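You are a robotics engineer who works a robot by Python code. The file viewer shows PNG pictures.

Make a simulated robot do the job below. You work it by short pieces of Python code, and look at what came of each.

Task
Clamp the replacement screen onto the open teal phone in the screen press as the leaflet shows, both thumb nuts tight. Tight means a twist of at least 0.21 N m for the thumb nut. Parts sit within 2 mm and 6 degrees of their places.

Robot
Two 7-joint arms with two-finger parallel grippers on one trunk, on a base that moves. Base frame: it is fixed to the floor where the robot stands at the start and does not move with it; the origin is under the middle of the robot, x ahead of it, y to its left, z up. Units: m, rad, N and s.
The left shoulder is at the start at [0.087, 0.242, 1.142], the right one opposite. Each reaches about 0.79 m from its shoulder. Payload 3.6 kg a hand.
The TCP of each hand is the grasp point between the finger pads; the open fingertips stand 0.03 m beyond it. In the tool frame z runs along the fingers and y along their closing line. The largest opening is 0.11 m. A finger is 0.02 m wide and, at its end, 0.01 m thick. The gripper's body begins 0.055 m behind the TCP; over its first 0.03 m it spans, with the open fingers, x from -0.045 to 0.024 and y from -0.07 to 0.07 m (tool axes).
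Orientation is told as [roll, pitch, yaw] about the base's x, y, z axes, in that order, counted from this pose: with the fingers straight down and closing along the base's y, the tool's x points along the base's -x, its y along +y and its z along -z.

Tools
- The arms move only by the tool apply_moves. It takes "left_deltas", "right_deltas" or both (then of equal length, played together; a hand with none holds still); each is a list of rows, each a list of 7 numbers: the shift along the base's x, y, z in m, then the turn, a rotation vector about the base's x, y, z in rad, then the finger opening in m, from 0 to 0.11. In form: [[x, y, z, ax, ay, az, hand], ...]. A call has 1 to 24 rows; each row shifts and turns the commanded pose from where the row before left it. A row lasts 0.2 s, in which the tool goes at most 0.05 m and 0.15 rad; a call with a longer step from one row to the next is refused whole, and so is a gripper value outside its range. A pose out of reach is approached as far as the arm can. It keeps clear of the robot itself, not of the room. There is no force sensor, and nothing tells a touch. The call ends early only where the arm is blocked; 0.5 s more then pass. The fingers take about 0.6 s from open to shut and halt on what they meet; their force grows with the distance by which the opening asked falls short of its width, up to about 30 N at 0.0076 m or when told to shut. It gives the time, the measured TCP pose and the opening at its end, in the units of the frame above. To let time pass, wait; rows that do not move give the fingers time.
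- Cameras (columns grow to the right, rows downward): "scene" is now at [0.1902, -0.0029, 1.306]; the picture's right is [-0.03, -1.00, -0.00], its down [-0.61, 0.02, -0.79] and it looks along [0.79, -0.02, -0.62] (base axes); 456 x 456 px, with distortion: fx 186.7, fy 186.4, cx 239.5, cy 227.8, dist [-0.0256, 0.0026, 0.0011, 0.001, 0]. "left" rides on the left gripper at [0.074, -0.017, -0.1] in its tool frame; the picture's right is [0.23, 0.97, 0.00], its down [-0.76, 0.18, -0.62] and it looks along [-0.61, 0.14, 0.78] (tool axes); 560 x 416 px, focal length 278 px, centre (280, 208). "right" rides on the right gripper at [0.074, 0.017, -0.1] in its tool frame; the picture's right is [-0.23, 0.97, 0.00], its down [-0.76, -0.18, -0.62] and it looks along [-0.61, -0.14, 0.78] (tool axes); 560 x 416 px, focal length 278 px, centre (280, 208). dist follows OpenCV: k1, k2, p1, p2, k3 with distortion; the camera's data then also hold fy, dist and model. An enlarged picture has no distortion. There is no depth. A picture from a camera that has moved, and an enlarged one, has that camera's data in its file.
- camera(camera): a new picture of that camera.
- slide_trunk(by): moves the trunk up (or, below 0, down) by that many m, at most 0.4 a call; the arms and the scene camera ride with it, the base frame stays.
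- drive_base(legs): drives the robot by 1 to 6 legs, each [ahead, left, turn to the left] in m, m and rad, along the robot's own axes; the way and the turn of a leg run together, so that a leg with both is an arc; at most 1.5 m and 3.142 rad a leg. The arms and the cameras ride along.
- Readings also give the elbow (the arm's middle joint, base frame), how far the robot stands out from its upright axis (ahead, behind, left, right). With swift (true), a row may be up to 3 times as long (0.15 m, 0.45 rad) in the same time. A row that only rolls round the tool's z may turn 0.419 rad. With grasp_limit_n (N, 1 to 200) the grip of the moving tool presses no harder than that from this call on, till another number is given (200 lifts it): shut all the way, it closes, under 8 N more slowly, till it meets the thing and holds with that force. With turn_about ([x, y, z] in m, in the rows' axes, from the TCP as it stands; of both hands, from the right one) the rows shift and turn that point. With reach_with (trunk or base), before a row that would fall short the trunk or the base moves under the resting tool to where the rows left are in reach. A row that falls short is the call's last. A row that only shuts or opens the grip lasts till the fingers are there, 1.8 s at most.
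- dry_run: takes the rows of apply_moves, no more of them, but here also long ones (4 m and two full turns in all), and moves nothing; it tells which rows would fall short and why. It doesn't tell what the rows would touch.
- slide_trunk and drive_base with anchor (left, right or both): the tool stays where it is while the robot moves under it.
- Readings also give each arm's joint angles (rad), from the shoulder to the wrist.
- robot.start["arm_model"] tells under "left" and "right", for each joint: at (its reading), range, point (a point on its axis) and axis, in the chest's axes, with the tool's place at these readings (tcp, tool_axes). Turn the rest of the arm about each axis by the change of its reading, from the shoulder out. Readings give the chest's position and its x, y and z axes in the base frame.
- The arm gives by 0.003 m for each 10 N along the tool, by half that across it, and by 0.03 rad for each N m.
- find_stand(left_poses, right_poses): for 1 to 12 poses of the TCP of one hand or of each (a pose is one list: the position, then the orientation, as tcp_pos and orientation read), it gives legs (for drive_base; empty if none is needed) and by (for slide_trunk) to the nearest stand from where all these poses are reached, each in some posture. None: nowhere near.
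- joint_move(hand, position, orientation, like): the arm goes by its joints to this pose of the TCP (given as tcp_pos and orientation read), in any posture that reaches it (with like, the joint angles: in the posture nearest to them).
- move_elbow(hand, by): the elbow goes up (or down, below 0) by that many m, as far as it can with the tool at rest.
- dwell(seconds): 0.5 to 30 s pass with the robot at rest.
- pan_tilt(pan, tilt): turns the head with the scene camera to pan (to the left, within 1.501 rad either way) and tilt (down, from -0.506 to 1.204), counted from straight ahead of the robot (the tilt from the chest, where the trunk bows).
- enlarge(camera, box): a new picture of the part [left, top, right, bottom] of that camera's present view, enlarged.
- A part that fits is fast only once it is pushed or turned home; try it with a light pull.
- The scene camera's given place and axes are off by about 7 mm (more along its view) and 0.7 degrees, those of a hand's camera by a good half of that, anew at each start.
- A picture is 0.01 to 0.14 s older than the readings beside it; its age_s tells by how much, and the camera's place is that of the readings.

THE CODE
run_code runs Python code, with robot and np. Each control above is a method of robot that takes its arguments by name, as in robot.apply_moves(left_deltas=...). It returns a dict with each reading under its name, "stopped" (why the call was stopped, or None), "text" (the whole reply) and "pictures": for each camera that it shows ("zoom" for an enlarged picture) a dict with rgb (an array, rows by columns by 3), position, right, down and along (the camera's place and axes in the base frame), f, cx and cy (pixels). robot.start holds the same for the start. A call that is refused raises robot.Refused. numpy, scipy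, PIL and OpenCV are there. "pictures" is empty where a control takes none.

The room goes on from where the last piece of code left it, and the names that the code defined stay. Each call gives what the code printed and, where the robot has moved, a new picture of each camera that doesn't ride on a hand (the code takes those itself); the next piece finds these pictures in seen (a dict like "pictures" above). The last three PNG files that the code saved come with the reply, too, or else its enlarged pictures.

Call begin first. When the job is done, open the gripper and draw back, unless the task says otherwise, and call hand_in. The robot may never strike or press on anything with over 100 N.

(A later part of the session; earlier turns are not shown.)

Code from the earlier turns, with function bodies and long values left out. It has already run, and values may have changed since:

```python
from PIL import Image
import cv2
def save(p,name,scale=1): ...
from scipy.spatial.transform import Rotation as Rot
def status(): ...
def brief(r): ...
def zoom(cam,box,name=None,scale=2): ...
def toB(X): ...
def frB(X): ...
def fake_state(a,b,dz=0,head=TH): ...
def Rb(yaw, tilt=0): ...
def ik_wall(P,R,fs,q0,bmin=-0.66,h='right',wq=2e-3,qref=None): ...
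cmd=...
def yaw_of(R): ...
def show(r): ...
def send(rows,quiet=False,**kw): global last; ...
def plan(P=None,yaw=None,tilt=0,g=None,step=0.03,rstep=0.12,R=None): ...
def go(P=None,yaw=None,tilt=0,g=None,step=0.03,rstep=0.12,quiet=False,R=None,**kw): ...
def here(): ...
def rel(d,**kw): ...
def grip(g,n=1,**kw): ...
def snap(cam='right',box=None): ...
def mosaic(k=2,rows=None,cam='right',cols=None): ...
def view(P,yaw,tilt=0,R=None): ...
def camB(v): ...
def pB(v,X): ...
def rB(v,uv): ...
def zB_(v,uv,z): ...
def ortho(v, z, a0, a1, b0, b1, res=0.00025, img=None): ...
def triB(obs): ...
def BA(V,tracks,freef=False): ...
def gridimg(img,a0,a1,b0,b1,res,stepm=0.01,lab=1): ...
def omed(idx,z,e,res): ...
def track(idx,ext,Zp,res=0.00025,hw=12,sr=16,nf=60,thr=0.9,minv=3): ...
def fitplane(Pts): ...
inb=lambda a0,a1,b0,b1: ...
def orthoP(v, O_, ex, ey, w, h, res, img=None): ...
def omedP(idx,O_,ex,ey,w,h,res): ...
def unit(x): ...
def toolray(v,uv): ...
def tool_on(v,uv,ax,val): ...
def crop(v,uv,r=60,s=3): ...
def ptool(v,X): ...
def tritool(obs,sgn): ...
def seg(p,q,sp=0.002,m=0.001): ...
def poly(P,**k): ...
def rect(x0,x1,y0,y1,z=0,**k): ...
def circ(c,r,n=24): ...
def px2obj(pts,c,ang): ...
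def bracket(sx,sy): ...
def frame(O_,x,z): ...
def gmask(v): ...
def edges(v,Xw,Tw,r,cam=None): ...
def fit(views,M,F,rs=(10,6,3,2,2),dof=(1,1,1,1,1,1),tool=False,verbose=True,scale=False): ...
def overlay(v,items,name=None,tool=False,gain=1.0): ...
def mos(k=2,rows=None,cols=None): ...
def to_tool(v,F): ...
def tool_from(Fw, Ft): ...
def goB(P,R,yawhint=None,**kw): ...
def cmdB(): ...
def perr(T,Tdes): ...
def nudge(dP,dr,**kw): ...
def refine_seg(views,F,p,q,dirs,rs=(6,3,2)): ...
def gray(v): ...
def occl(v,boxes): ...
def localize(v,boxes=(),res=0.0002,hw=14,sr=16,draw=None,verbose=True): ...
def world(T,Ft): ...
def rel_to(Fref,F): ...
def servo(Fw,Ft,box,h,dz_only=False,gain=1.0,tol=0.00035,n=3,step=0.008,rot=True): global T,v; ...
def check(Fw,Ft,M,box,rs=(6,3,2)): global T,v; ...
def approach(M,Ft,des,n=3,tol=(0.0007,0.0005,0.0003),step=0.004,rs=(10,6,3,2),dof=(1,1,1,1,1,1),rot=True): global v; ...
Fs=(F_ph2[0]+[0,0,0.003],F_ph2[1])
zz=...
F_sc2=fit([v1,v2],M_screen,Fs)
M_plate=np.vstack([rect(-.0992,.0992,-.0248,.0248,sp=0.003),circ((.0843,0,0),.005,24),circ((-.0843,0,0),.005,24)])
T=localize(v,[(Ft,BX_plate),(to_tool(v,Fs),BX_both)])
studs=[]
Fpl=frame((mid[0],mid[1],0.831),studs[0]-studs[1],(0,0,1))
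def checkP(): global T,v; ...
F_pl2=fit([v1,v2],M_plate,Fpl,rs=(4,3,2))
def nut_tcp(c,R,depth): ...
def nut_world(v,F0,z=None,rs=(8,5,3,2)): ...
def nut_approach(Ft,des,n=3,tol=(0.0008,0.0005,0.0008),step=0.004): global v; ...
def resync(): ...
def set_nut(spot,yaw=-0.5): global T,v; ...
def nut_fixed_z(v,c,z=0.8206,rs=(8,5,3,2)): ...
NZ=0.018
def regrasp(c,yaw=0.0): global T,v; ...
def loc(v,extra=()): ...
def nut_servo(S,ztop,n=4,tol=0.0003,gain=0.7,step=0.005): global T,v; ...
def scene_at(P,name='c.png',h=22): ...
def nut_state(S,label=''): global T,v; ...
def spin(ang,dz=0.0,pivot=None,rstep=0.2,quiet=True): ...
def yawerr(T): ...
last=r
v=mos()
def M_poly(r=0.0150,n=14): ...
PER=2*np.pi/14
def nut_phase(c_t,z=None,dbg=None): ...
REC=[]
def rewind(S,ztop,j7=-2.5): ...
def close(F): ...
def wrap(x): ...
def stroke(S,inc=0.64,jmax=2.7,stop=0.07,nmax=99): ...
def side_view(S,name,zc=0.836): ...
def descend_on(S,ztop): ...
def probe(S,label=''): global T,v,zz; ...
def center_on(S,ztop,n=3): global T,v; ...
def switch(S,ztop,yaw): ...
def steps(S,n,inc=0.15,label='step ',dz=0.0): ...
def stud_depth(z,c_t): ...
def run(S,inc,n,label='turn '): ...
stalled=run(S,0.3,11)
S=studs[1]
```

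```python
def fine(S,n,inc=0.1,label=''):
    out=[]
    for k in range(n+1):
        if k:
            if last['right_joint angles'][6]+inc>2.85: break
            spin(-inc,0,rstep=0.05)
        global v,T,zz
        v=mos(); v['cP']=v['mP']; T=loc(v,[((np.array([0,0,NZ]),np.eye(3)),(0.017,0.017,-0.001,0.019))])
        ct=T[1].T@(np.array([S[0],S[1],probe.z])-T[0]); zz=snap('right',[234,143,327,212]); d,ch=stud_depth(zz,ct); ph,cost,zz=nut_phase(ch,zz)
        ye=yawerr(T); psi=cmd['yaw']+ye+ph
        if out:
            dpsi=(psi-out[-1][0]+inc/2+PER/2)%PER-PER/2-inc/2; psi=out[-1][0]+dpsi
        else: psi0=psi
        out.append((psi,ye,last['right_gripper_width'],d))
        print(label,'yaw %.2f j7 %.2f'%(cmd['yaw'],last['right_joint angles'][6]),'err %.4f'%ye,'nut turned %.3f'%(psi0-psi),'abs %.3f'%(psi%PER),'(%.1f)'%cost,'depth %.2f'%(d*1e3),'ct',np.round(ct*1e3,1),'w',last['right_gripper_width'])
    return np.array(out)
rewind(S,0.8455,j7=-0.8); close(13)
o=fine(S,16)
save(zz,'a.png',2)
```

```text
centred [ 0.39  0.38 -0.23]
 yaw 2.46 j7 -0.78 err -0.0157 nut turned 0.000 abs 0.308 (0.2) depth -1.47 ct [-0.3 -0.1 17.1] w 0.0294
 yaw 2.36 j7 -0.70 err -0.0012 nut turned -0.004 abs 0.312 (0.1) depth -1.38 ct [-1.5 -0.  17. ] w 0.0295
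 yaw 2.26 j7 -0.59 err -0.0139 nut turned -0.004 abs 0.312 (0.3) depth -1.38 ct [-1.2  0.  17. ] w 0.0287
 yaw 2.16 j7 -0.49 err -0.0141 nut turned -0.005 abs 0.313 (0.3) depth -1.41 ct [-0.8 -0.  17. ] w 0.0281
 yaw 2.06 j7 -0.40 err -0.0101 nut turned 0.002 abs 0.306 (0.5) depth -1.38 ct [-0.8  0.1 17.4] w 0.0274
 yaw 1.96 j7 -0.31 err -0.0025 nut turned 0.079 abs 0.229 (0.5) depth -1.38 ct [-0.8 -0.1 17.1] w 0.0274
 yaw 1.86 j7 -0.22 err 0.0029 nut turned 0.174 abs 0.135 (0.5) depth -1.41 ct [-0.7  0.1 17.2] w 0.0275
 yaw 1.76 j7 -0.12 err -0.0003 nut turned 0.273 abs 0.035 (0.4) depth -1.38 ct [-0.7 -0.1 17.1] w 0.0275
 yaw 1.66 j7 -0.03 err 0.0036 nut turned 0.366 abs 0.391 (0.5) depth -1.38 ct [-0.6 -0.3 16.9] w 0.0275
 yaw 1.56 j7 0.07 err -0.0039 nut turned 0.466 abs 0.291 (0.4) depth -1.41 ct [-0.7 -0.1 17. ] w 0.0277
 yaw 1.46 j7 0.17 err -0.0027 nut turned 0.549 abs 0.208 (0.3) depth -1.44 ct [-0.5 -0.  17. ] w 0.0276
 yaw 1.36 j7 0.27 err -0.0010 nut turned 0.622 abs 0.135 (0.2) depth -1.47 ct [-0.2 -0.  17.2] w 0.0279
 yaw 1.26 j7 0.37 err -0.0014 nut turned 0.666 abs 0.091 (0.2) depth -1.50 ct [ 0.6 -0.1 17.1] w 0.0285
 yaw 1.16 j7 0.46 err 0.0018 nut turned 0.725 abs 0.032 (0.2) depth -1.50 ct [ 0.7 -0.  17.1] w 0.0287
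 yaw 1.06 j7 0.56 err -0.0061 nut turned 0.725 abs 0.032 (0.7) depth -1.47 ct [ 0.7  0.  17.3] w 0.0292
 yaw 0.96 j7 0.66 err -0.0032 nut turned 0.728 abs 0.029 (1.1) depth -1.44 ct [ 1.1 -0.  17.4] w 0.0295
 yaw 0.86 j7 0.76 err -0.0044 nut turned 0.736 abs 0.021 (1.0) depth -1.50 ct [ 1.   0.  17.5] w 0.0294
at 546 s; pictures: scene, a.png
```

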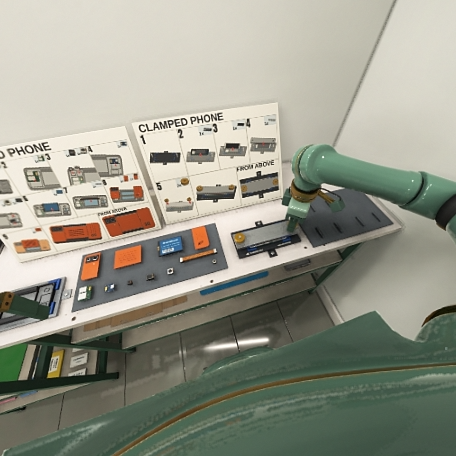

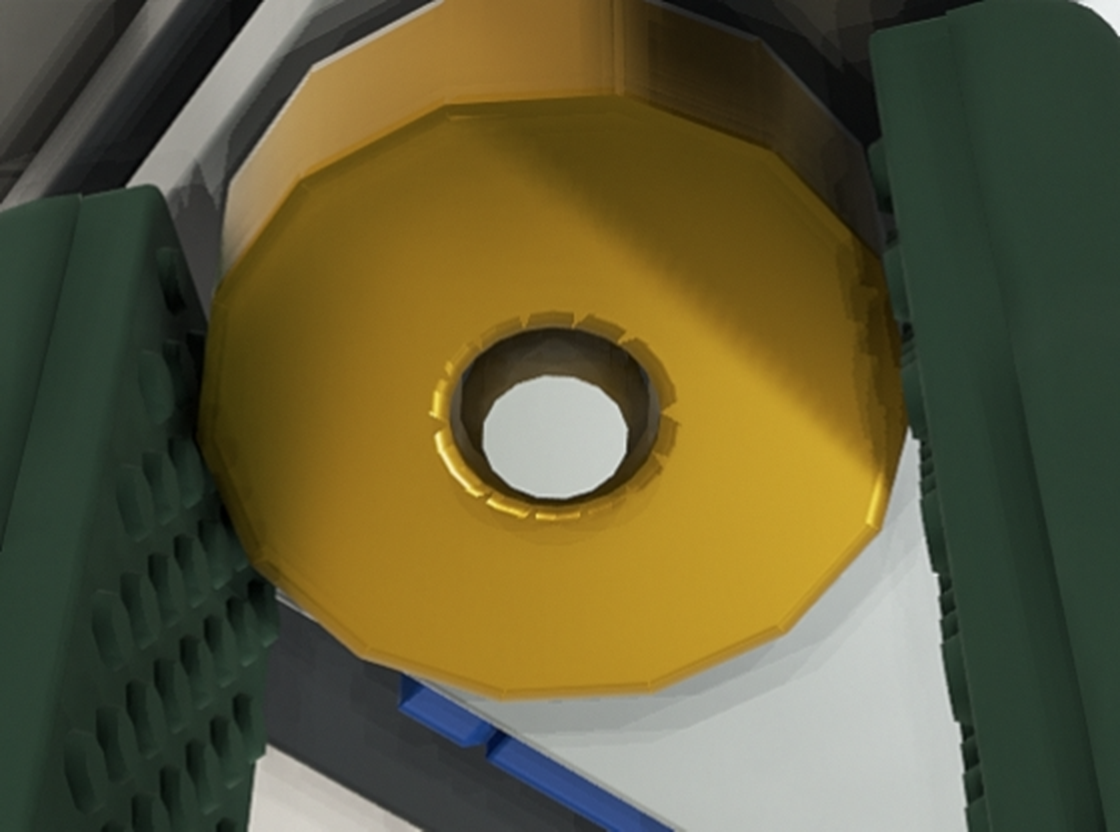

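```python
def yaw_now(S):
    v=mos(); v['cP']=v['mP']; T=loc(v,[((np.array([0,0,NZ]),np.eye(3)),(0.017,0.017,-0.001,0.019))]); return yawerr(T),Rot.from_matrix(v['mR']@v['cR'].T).as_rotvec()[2]
def tighten(S,nmax=30,inc=0.1,wstop=0.0283):
    "turn until the jaws are prised open while the nut lags; then read the spring-back"
    out=[]; onflat=False
    for k in range(nmax):
        if k:
            if last['right_joint angles'][6]+inc>2.85: print('end of stroke'); break
            spin(-inc,0,rstep=0.05)
        global v,T,zz
        v=mos(); v['cP']=v['mP']; T=loc(v,[((np.array([0,0,NZ]),np.eye(3)),(0.017,0.017,-0.001,0.019))])
        ct=T[1].T@(np.array([S[0],S[1],probe.z])-T[0]); zz=snap('right',[234,143,327,212]); d,ch=stud_depth(zz,ct); ph,cost,zz=nut_phase(ch,zz)
        ye=yawerr(T); psi=cmd['yaw']+ye+ph; w=last['right_gripper_width']; dpsi=0
        if out: dpsi=(psi-out[-1][0]+inc/2+PER/2)%PER-PER/2-inc/2; psi=out[-1][0]+dpsi
        else: psi0=psi
        out.append((psi,ye,w,d))
        print('yaw %.2f j7 %.2f'%(cmd['yaw'],last['right_joint angles'][6]),'err %.4f'%ye,'nut turned %.3f'%(psi0-psi),'abs %.3f'%(psi%PER),'(%.1f)'%cost,'depth %.2f'%(d*1e3),'ct',np.round(ct*1e3,1),'w',w)
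        if w<0.0279: onflat=True
        if onflat and w>=wstop and -dpsi<0.35*inc: break
    a=yaw_now(S); grip(0.04,2,quiet=True); b=yaw_now(S); print('loaded',np.round(a,4),'free',np.round(b,4),'spring-back %.4f'%(a[0]-b[0]))
    return np.array(out)
S=studs[0]; switch(S,0.8455,3.0); close(13)
o=tighten(S)
save(zz,'a.png',2)
```

```text
centred [ 0.11 -0.48  0.68]
t554 P [ 0.5298 -0.2308  0.8637] err mm [-1.6 -1.   1.5] rot [-0.003  0.001 -0.012] yaw 2.988 w 0.0421 q [ 1.11  0.45 -1.07  1.92  2.   -2.44 -0.82] out 0.425 ch z 1.1458  
yaw 3.00 j7 -0.83 err -0.0126 nut turned 0.000 abs 0.336 (0.3) depth -1.50 ct [-0.2 -0.1 18.3] w 0.0284
yaw 2.90 j7 -0.74 err -0.0147 nut turned 0.001 abs 0.335 (0.6) depth -1.44 ct [-0.1 -0.  18.2] w 0.0276
yaw 2.80 j7 -0.65 err 0.0039 nut turned 0.049 abs 0.287 (0.6) depth -1.44 ct [-0.2 -0.  18.2] w 0.0276
yaw 2.70 j7 -0.56 err 0.0031 nut turned 0.146 abs 0.190 (0.7) depth -1.47 ct [-0.2  0.  18.1] w 0.0272
yaw 2.60 j7 -0.47 err -0.0013 nut turned 0.232 abs 0.104 (0.6) depth -1.44 ct [-0.3  0.1 18.2] w 0.0273
yaw 2.50 j7 -0.37 err -0.0056 nut turned 0.321 abs 0.015 (0.6) depth -1.50 ct [-0.5 -0.  18.2] w 0.0278
yaw 2.40 j7 -0.28 err -0.0049 nut turned 0.402 abs 0.383 (0.5) depth -1.44 ct [-0.2  0.  18.1] w 0.028
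yaw 2.30 j7 -0.19 err -0.0023 nut turned 0.477 abs 0.308 (0.5) depth -1.47 ct [-0.4 -0.  18.1] w 0.0282
yaw 2.20 j7 -0.09 err -0.0041 nut turned 0.489 abs 0.296 (0.2) depth -1.44 ct [-1.1 -0.1 18.3] w 0.0285
loaded [-0.0041 -0.006 ] free [-0.0117 -0.011 ] spring-back 0.0075
at 564 s; pictures: scene, a.png
```

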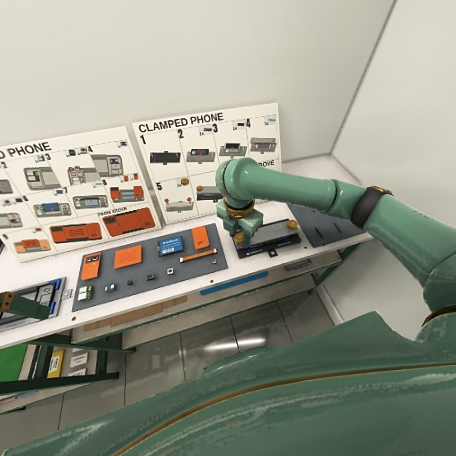

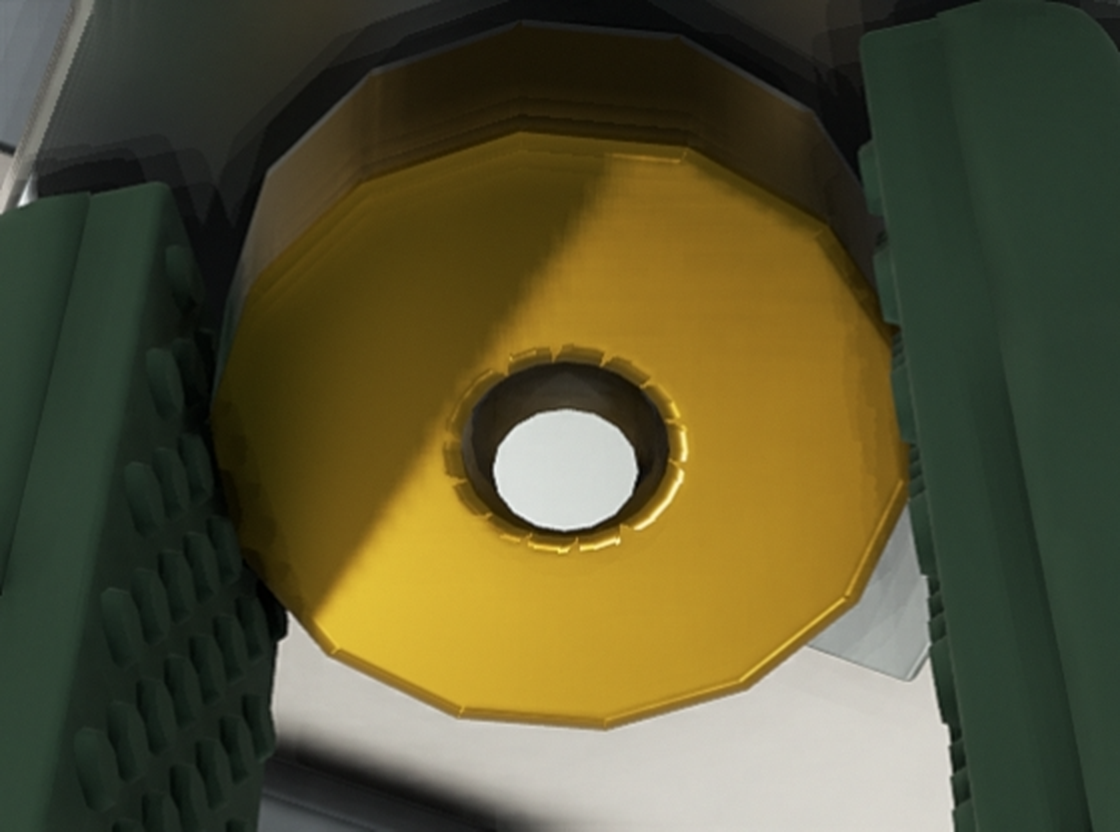

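```python
spin(0.4,rstep=0.2); center_on(S,0.8455); close(22)
o=tighten(S)
save(zz,'a.png',2)
S=studs[1]; switch(S,0.8455,3.0); close(22)
o=tighten(S)
save(zz,'b.png',2)
```

```text
centred [-0.24 -0.19  0.22]
yaw 2.60 j7 -0.46 err -0.0115 nut turned 0.000 abs 0.292 (0.2) depth -1.50 ct [-0.3  0.1 18.4] w 0.0288
yaw 2.50 j7 -0.38 err -0.0021 nut turned 0.001 abs 0.291 (0.3) depth -1.50 ct [-0.   0.  18.2] w 0.0283
yaw 2.40 j7 -0.28 err -0.0086 nut turned 0.003 abs 0.289 (0.6) depth -1.50 ct [-0.5 -0.  18. ] w 0.0274
yaw 2.30 j7 -0.20 err 0.0077 nut turned 0.056 abs 0.236 (0.6) depth -1.50 ct [-0.  -0.1 17.9] w 0.0274
yaw 2.20 j7 -0.09 err -0.0005 nut turned 0.157 abs 0.135 (0.6) depth -1.50 ct [-0.1  0.1 17.8] w 0.0274
yaw 2.10 j7 -0.01 err 0.0057 nut turned 0.251 abs 0.041 (0.5) depth -1.47 ct [-0.2 -0.  17.8] w 0.0274
yaw 2.00 j7 0.09 err 0.0009 nut turned 0.352 abs 0.389 (0.5) depth -1.47 ct [-0.2 -0.  17.8] w 0.0274
yaw 1.90 j7 0.18 err 0.0065 nut turned 0.446 abs 0.295 (0.5) depth -1.50 ct [-0.1  0.  17.9] w 0.0274
yaw 1.80 j7 0.27 err 0.0068 nut turned 0.539 abs 0.202 (0.6) depth -1.50 ct [-0.1  0.1 17.8] w 0.0274
yaw 1.70 j7 0.36 err 0.0076 nut turned 0.634 abs 0.107 (0.6) depth -1.50 ct [-0.1  0.  17.9] w 0.0274
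yaw 1.60 j7 0.47 err 0.0066 nut turned 0.657 abs 0.084 (0.3) depth -1.53 ct [ 0.3  0.1 17.9] w 0.0281
yaw 1.50 j7 0.57 err -0.0016 nut turned 0.668 abs 0.073 (0.4) depth -1.53 ct [ 0.6  0.  17.9] w 0.0286
loaded [-0.0016 -0.004 ] free [-0.005 -0.004] spring-back 0.0034
  centred [-0.21  0.41  0.13]
t583 P [ 0.5281 -0.3976  0.8641] err mm [-0.5  2.6  2.2] rot [ 0.    -0.    -0.012] yaw 2.988 w 0.0421 q [ 0.83  0.83 -0.68  2.03  2.01 -2.42 -1.22] out 0.539 ch z 1.1453  
yaw 3.00 j7 -1.22 err -0.0120 nut turned 0.000 abs 0.018 (0.5) depth -1.41 ct [ 0.   0.  17.1] w 0.028
yaw 2.90 j7 -1.14 err -0.0045 nut turned 0.003 abs 0.016 (0.6) depth -1.50 ct [-0.6  0.1 17.1] w 0.0274
yaw 2.80 j7 -1.05 err 0.0044 nut turned 0.068 abs 0.400 (0.6) depth -1.44 ct [-0.   0.3 16.8] w 0.0273
yaw 2.70 j7 -0.95 err 0.0050 nut turned 0.160 abs 0.308 (1.2) depth -1.47 ct [-0.   0.3 16.8] w 0.0273
yaw 2.60 j7 -0.86 err 0.0028 nut turned 0.262 abs 0.205 (0.7) depth -1.50 ct [-0.2 -0.1 17.8] w 0.0273
yaw 2.50 j7 -0.77 err 0.0068 nut turned 0.354 abs 0.113 (0.6) depth -1.53 ct [-0.3  0.  17.8] w 0.0273
yaw 2.40 j7 -0.68 err 0.0031 nut turned 0.458 abs 0.009 (0.6) depth -1.50 ct [-0.2 -0.1 17.8] w 0.0273
yaw 2.30 j7 -0.59 err 0.0082 nut turned 0.549 abs 0.367 (0.6) depth -1.53 ct [-0.3  0.  17.7] w 0.0273
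yaw 2.20 j7 -0.49 err 0.0070 nut turned 0.646 abs 0.270 (0.6) depth -1.50 ct [-0.3  0.  17.6] w 0.0273
yaw 2.10 j7 -0.41 err 0.0062 nut turned 0.699 abs 0.218 (0.4) depth -1.50 ct [-0.2  0.  17.8] w 0.0279
yaw 2.00 j7 -0.30 err -0.0001 nut turned 0.711 abs 0.205 (0.3) depth -1.53 ct [ 0.5 -0.  17.9] w 0.0284
loaded [-0.0001 -0.    ] free [-0.01  -0.011] spring-back 0.0099
at 593 s; pictures: scene, a.png, b.png
```

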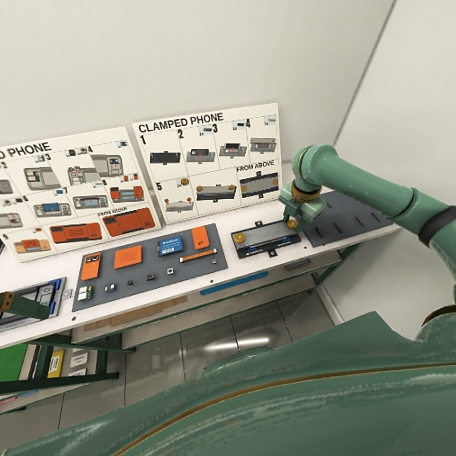

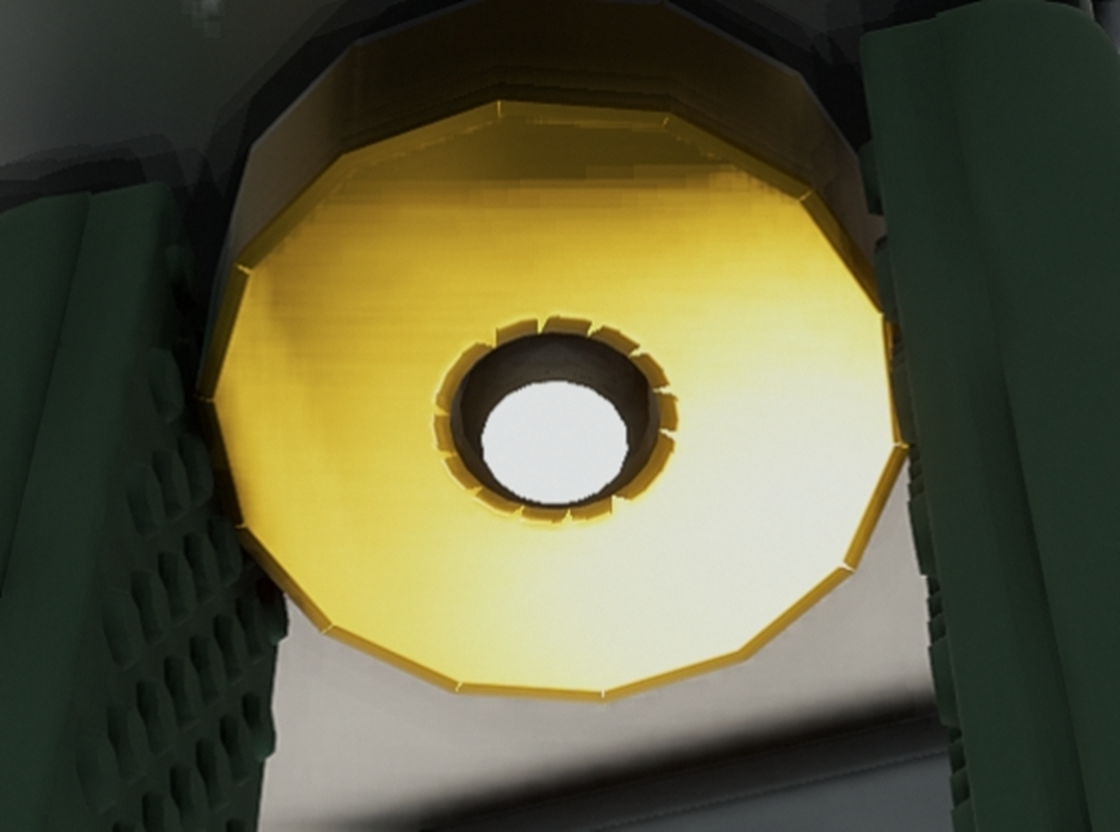

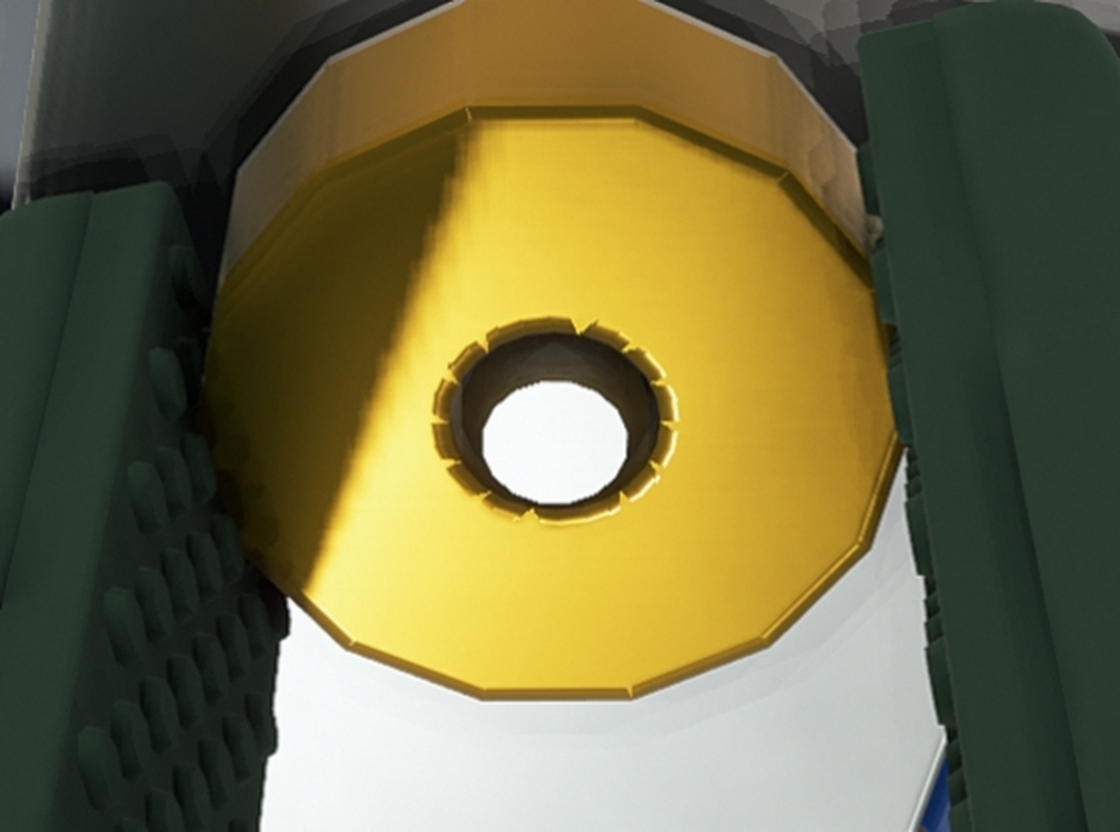

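```python
last=robot.dwell(seconds=0.5); show(last)
assert last['right_gripper_width']>0.037 and np.linalg.norm(toB(last['right_tcp_pos'])[:2]-studs[1][:2])<0.004
S=studs[0]; switch(S,0.8455,3.0); close(13)
o=tighten(S,nmax=12)
S=studs[1]; switch(S,0.8455,3.0); close(13)
o=tighten(S,nmax=12)
save(zz,'a.png',2)
```

```text
t594 P [ 0.5273 -0.3985  0.8637] err mm [-1.3  1.6  1.8] rot [ 0.002  0.004 -0.011] yaw 1.989 w 0.0407 q [ 0.92  0.9  -0.82  2.02  1.97 -2.26 -0.29] out 0.55 ch z 1.1457  
  centred [-0.47 -0.12  0.55]
t600 P [ 0.5302 -0.2298  0.8633] err mm [0.2 0.8 0.4] rot [-0.002  0.002 -0.006] yaw 2.994 w 0.0416 q [ 1.11  0.46 -1.08  1.92  2.   -2.44 -0.83] out 0.426 ch z 1.1453  
yaw 3.00 j7 -0.83 err -0.0032 nut turned 0.000 abs 0.068 (0.2) depth -1.56 ct [ 0.7 -0.  18.3] w 0.0292
yaw 2.90 j7 -0.76 err 0.0074 nut turned 0.003 abs 0.065 (0.2) depth -1.59 ct [ 0.7 -0.1 18.2] w 0.0295
yaw 2.80 j7 -0.67 err 0.0052 nut turned 0.005 abs 0.064 (0.2) depth -1.56 ct [ 0.1 -0.1 18.3] w 0.0294
yaw 2.70 j7 -0.55 err -0.0067 nut turned 0.008 abs 0.060 (0.2) depth -1.59 ct [ 0.1  0.1 18.5] w 0.0289
yaw 2.60 j7 -0.46 err -0.0041 nut turned 0.008 abs 0.060 (0.3) depth -1.56 ct [ 1.3  0.1 18.7] w 0.0283
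yaw 2.50 j7 -0.37 err -0.0048 nut turned 0.004 abs 0.064 (0.6) depth -1.56 ct [ 0.8  0.  18.7] w 0.0279
yaw 2.40 j7 -0.29 err 0.0072 nut turned 0.010 abs 0.058 (0.4) depth -1.59 ct [ 1.1 -0.2 18.8] w 0.0283
yaw 2.30 j7 -0.20 err 0.0098 nut turned 0.014 abs 0.055 (0.3) depth -1.59 ct [ 1.9 -0.  18.6] w 0.0287
yaw 2.20 j7 -0.10 err 0.0038 nut turned 0.022 abs 0.046 (0.2) depth -1.56 ct [ 1.3 -0.1 18.7] w 0.0291
yaw 2.10 j7 0.00 err 0.0015 nut turned 0.028 abs 0.041 (0.1) depth -1.50 ct [ 0.4 -0.  18.6] w 0.0296
yaw 2.00 j7 0.08 err 0.0051 nut turned 0.027 abs 0.042 (0.2) depth -1.53 ct [ 0.9 -0.  18.5] w 0.0296
yaw 1.90 j7 0.18 err -0.0009 nut turned 0.024 abs 0.044 (0.2) depth -1.50 ct [ 0.2 -0.  18.4] w 0.0291
loaded [-0.0009 -0.003 ] free [-0.0015 -0.003 ] spring-back 0.0006
  centred [ 0.1   0.41 -0.73]
t620 P [ 0.5285 -0.3968  0.862 ] err mm [ 1.   0.4 -1.8] rot [-0.001 -0.002 -0.003] yaw 2.997 w 0.0421 q [ 0.84  0.84 -0.7   2.02  2.   -2.4  -1.24] out 0.539 ch z 1.1461  
yaw 3.00 j7 -1.24 err -0.0064 nut turned 0.000 abs 0.211 (0.6) depth -1.53 ct [-0.5  0.  18. ] w 0.0276
yaw 2.90 j7 -1.16 err 0.0109 nut turned 0.004 abs 0.207 (0.4) depth -1.53 ct [-0.2  0.1 17.9] w 0.0278
yaw 2.80 j7 -1.06 err 0.0077 nut turned 0.018 abs 0.193 (0.2) depth -1.53 ct [ 0.3  0.2 17.2] w 0.0286
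loaded [0.0077 0.0052] free [-0.0038 -0.0048] spring-back 0.0115
at 624 s; pictures: scene, a.png
```

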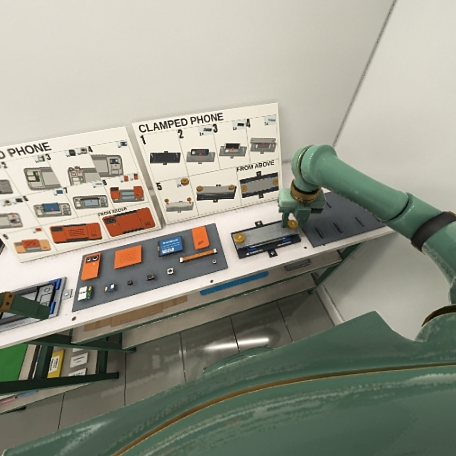

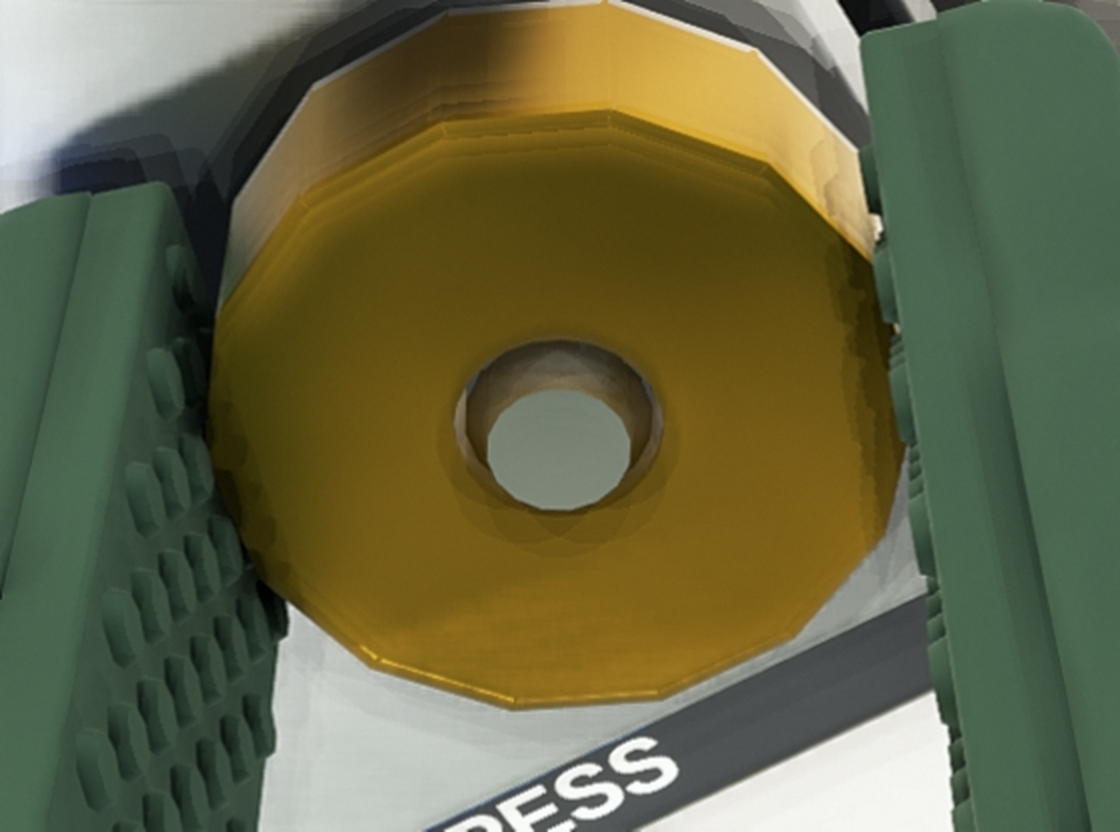

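```python
rel([0,0,0.06],step=0.012); cmd['P']=np.array(last['right_tcp_pos'])
grip(0.11,1)
go((0.51,-0.315,0.925),np.pi,step=0.02)
def shot():
    v=mos(); v['cP']=v['mP']; loc(v); return v
va=shot()
go((0.505,-0.315,0.925),0,step=0.02)
vb_=shot()
Fp=fit([va,vb_],M_plate,F_pl2,rs=(5,3,2)); print('plate vs its place',rel_to(Fpl,Fp))
go((0.47,-0.315,0.915),0,step=0.02)
vc=shot()
out=[]
for sx in (1,-1):
    u=pB(vc,Fs[0]+Fs[1]@[sx*0.05,0.028,0])[0]/2; z=snap('right',[u[0]-46,u[1]-35,u[0]+47,u[1]+34]); z['fP'],z['fR']=vc['fP'],vc['fR']
    Medge=np.vstack([seg((-.054,.028,0),(.054,.028,0),0.004),seg((.0609,.022,0),(.0609,.01,0)),seg((-.0609,.022,0),(-.0609,.01,0))])
    out.append(overlay(z,[(Medge,F_sc2,(255,0,0))],gain=1.4))
Image.fromarray(np.hstack(out)).save('a.png'); save(va,'b.png')
z=snap('scene',[222,195,312,285]); save(z,'c.png',2.2)
```

```text
t626 P [ 0.5268 -0.3971  0.9232] err mm [-0.7  0.1 -0.6] rot [-0.004  0.001 -0.005] yaw 2.795 w 0.0405 q [ 1.08  0.92 -0.82  2.07  2.24 -2.45 -0.9 ] out 0.554 ch z 1.1454  
t627 P [ 0.5268 -0.3975  0.9228] err mm [-0.1 -0.4 -0.4] rot [-0.003  0.003 -0.005] yaw 2.795 w 0.1098 q [ 1.08  0.92 -0.82  2.07  2.24 -2.45 -0.9 ] out 0.554 ch z 1.1454  
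t628 P [ 0.5102 -0.3152  0.9245] err mm [ 0.2 -0.2 -0.5] rot [-0.008 -0.002 -0.001] yaw 3.140 w 0.1098 q [ 1.21  0.74 -1.01  2.13  2.27 -2.47 -0.95] out 0.509 ch z 1.1456  
t634 P [ 0.5048 -0.3139  0.9259] err mm [-0.2  1.1  0.9] rot [ 0.003 -0.002 -0.013] yaw -0.013 w 0.1098 q [ 1.64  0.85 -1.53  2.14  2.1  -1.91  1.92] out 0.52 ch z 1.1455  
  fit n 300 med px 0.25 in 0.94 O [ 528.54 -314.53  830.52] x [0.0158 0.9999 0.0004] z [-0.008  -0.0003  1.    ] 
plate vs its place (array([-0.7301,  0.6643, -0.4813]), array([-0.008 , -0.0004, -0.0039]))
t635 P [ 0.4702 -0.3151  0.9154] err mm [ 0.2 -0.1  0.4] rot [ 0.004 -0.001 -0.006] yaw -0.006 w 0.1098 q [ 1.62  0.89 -1.55  2.28  2.05 -1.89  2.  ] out 0.529 ch z 1.1455
at 635 s; pictures: scene, a.png, b.png, c.png
```

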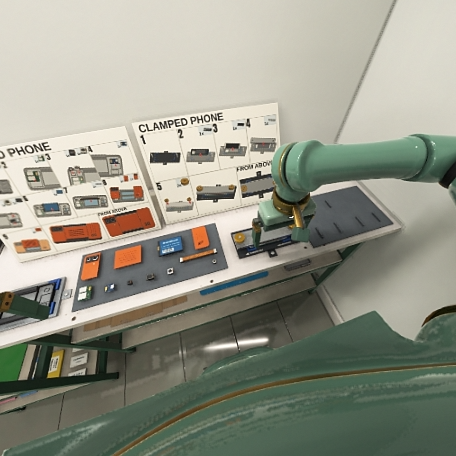

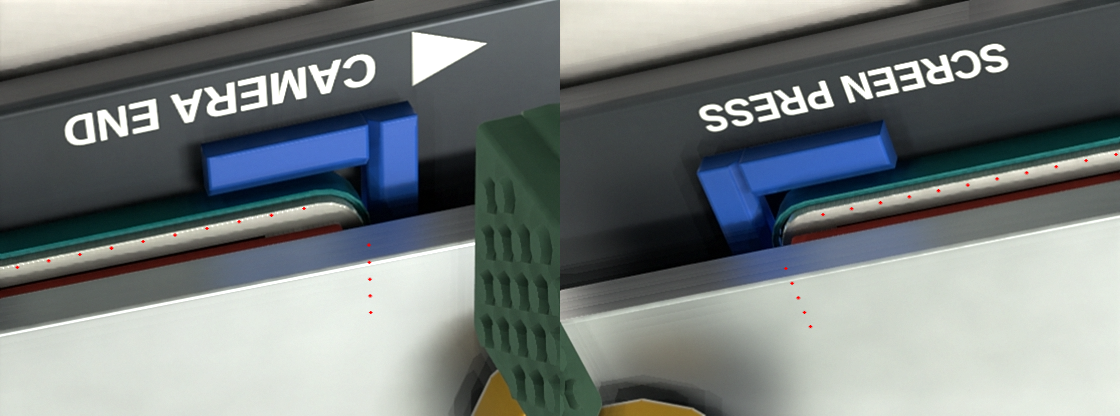

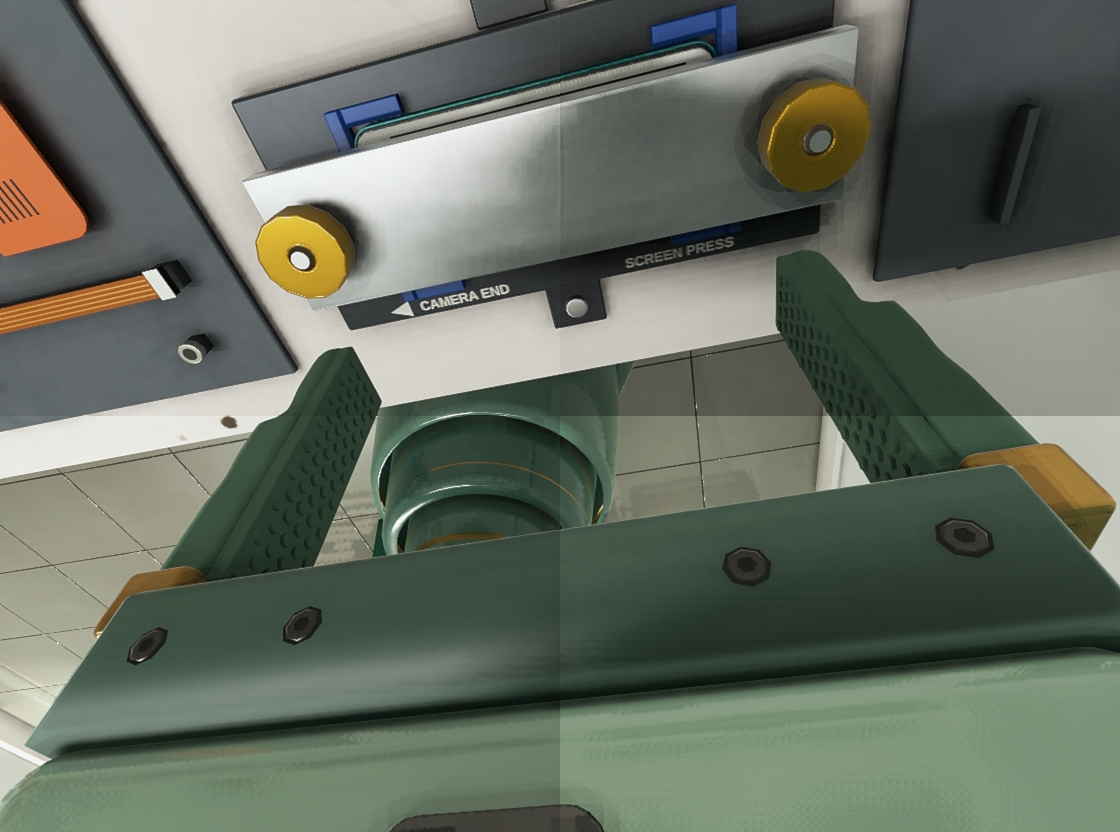

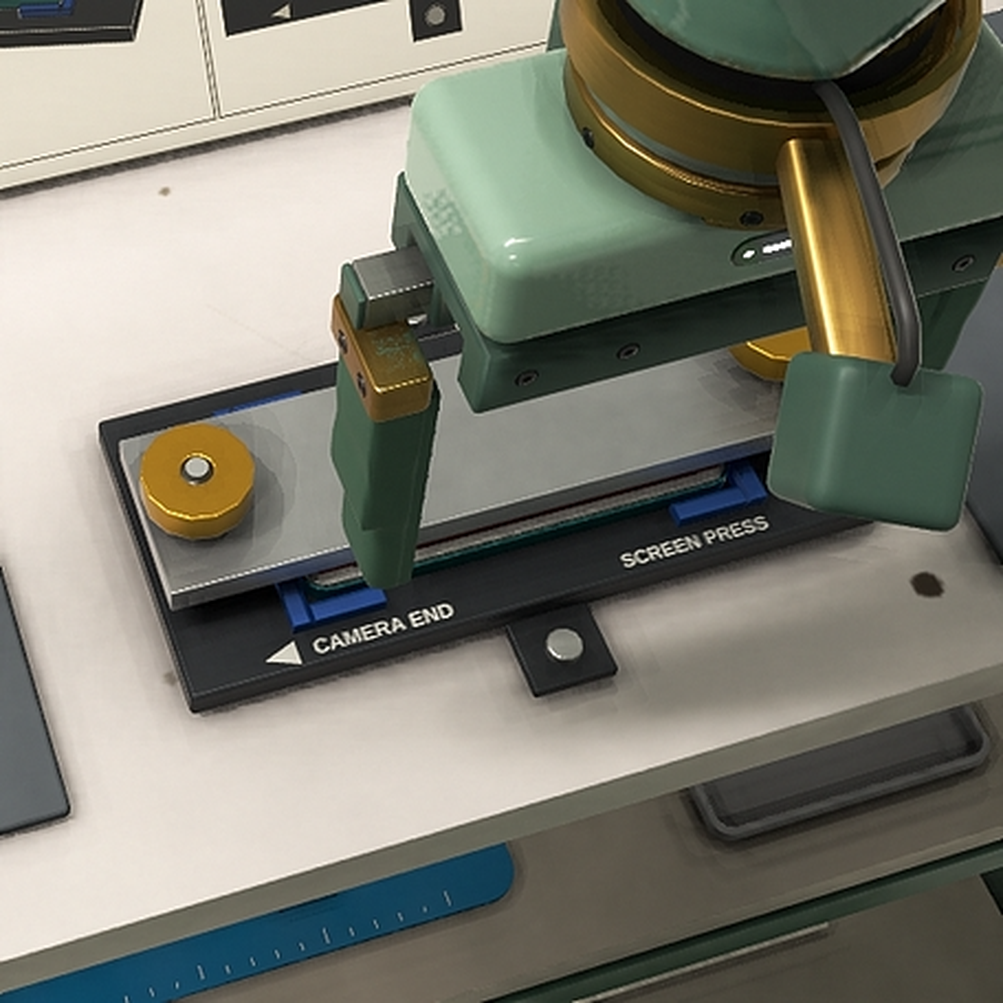

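```python
go((0.50,-0.36,1.0),0,step=0.02)
go((0.52,-0.44,1.06),0,step=0.02)
last=robot.dwell(seconds=2); show(last)
save(snap('scene',[222,195,312,285]),'a.png',2.2)
save(snap('scene',[0,90,410,340]),'b.png',2.2)
```

```text
t637 P [ 0.4985 -0.3612  0.9996] err mm [-1.5 -1.2 -0.4] rot [ 0.006  0.001 -0.006] yaw -0.006 w 0.1098 q [ 1.83  1.   -1.48  2.18  2.38 -2.05  1.88] out 0.552 ch z 1.145  
t638 P [ 0.5192 -0.4379  1.0597] err mm [-0.8  2.1 -0.3] rot [ 0.006  0.001 -0.006] yaw -0.006 w 0.1098 q [ 1.98  1.14 -1.47  2.01  2.6  -2.26  1.72] out 0.581 ch z 1.145  
t640 P [ 0.5193 -0.4385  1.0599] err mm [-0.7  1.5 -0.1] rot [ 0.004  0.001 -0.008] yaw -0.008 w 0.1098 q [ 1.99  1.14 -1.48  2.01  2.6  -2.26  1.72] out 0.581 ch z 1.145
at 640 s; pictures: scene, a.png, b.png
```

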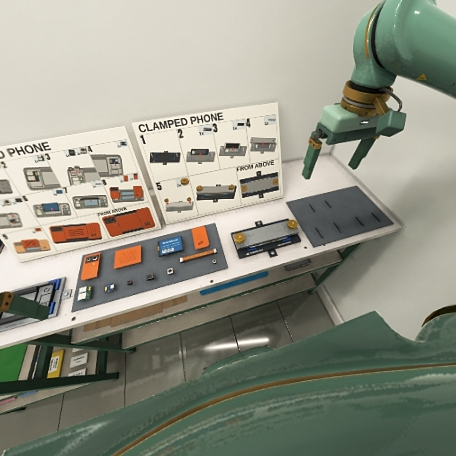

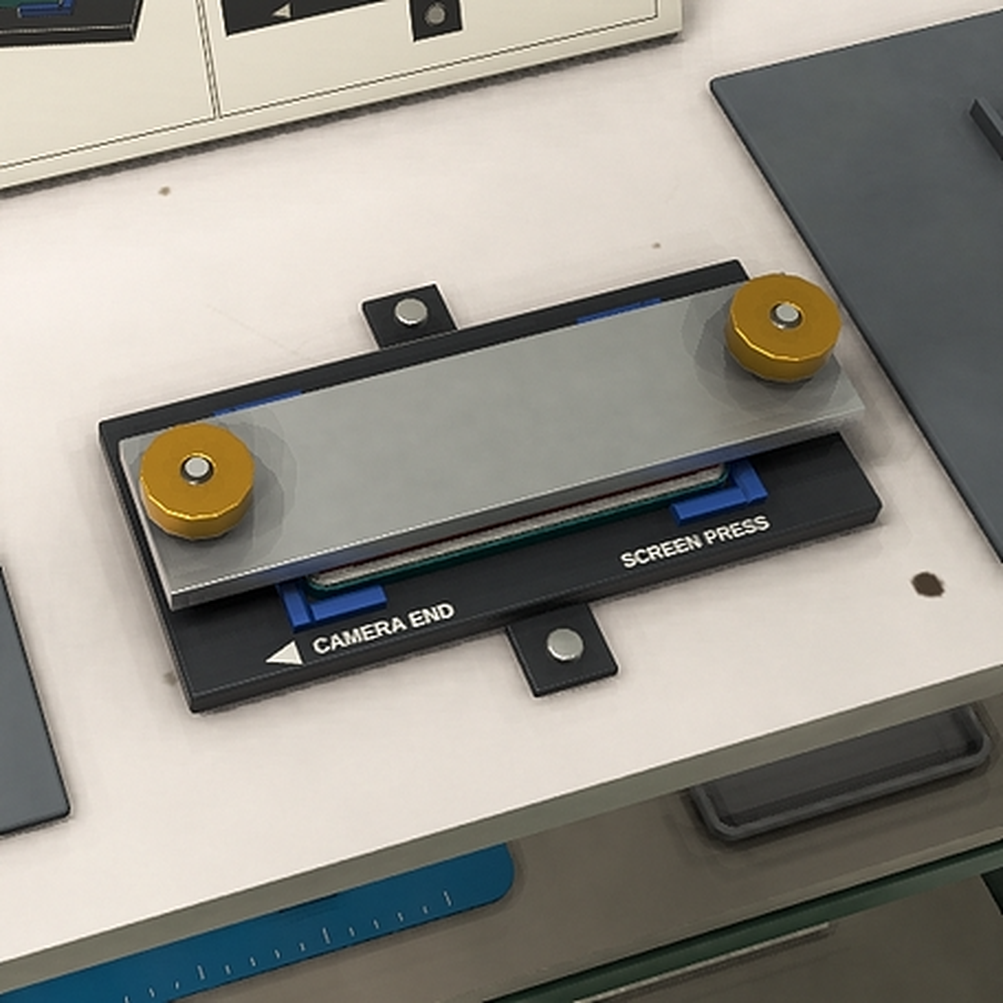

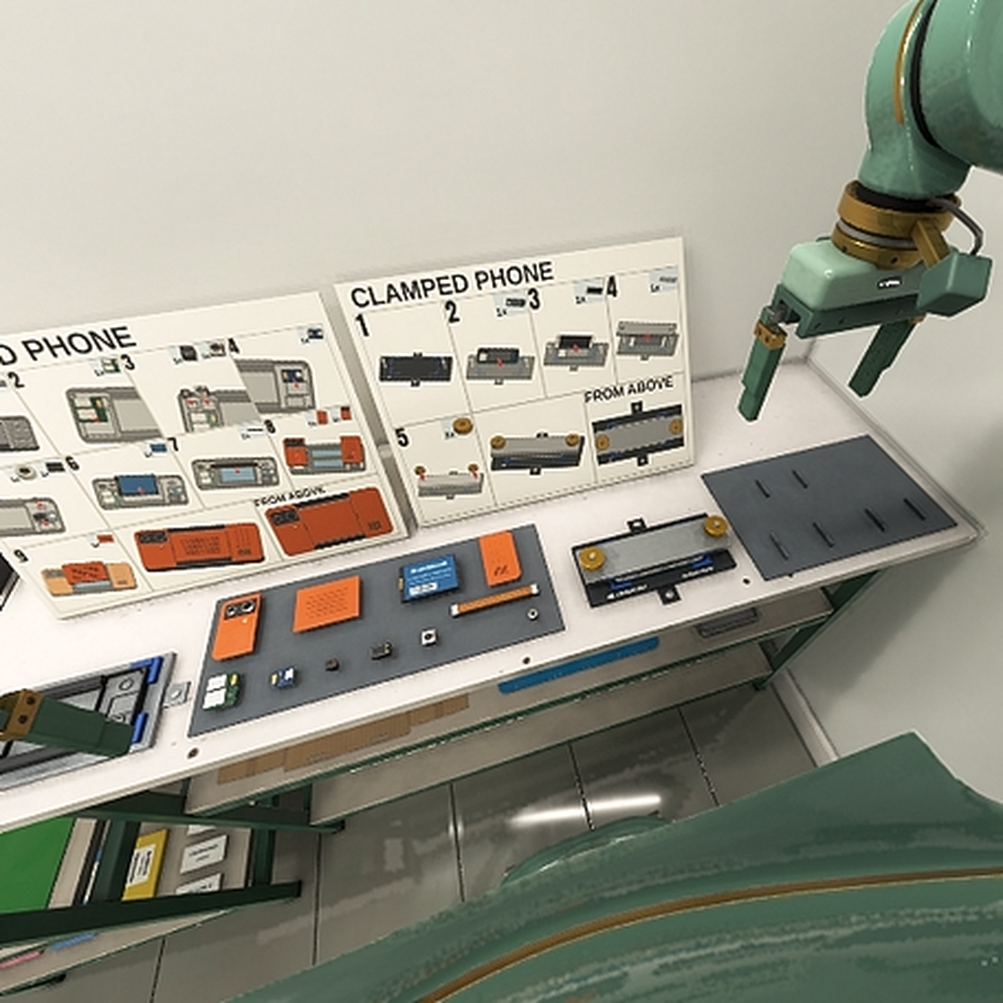

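Request:
hand_in()

```text
Handed in.
```

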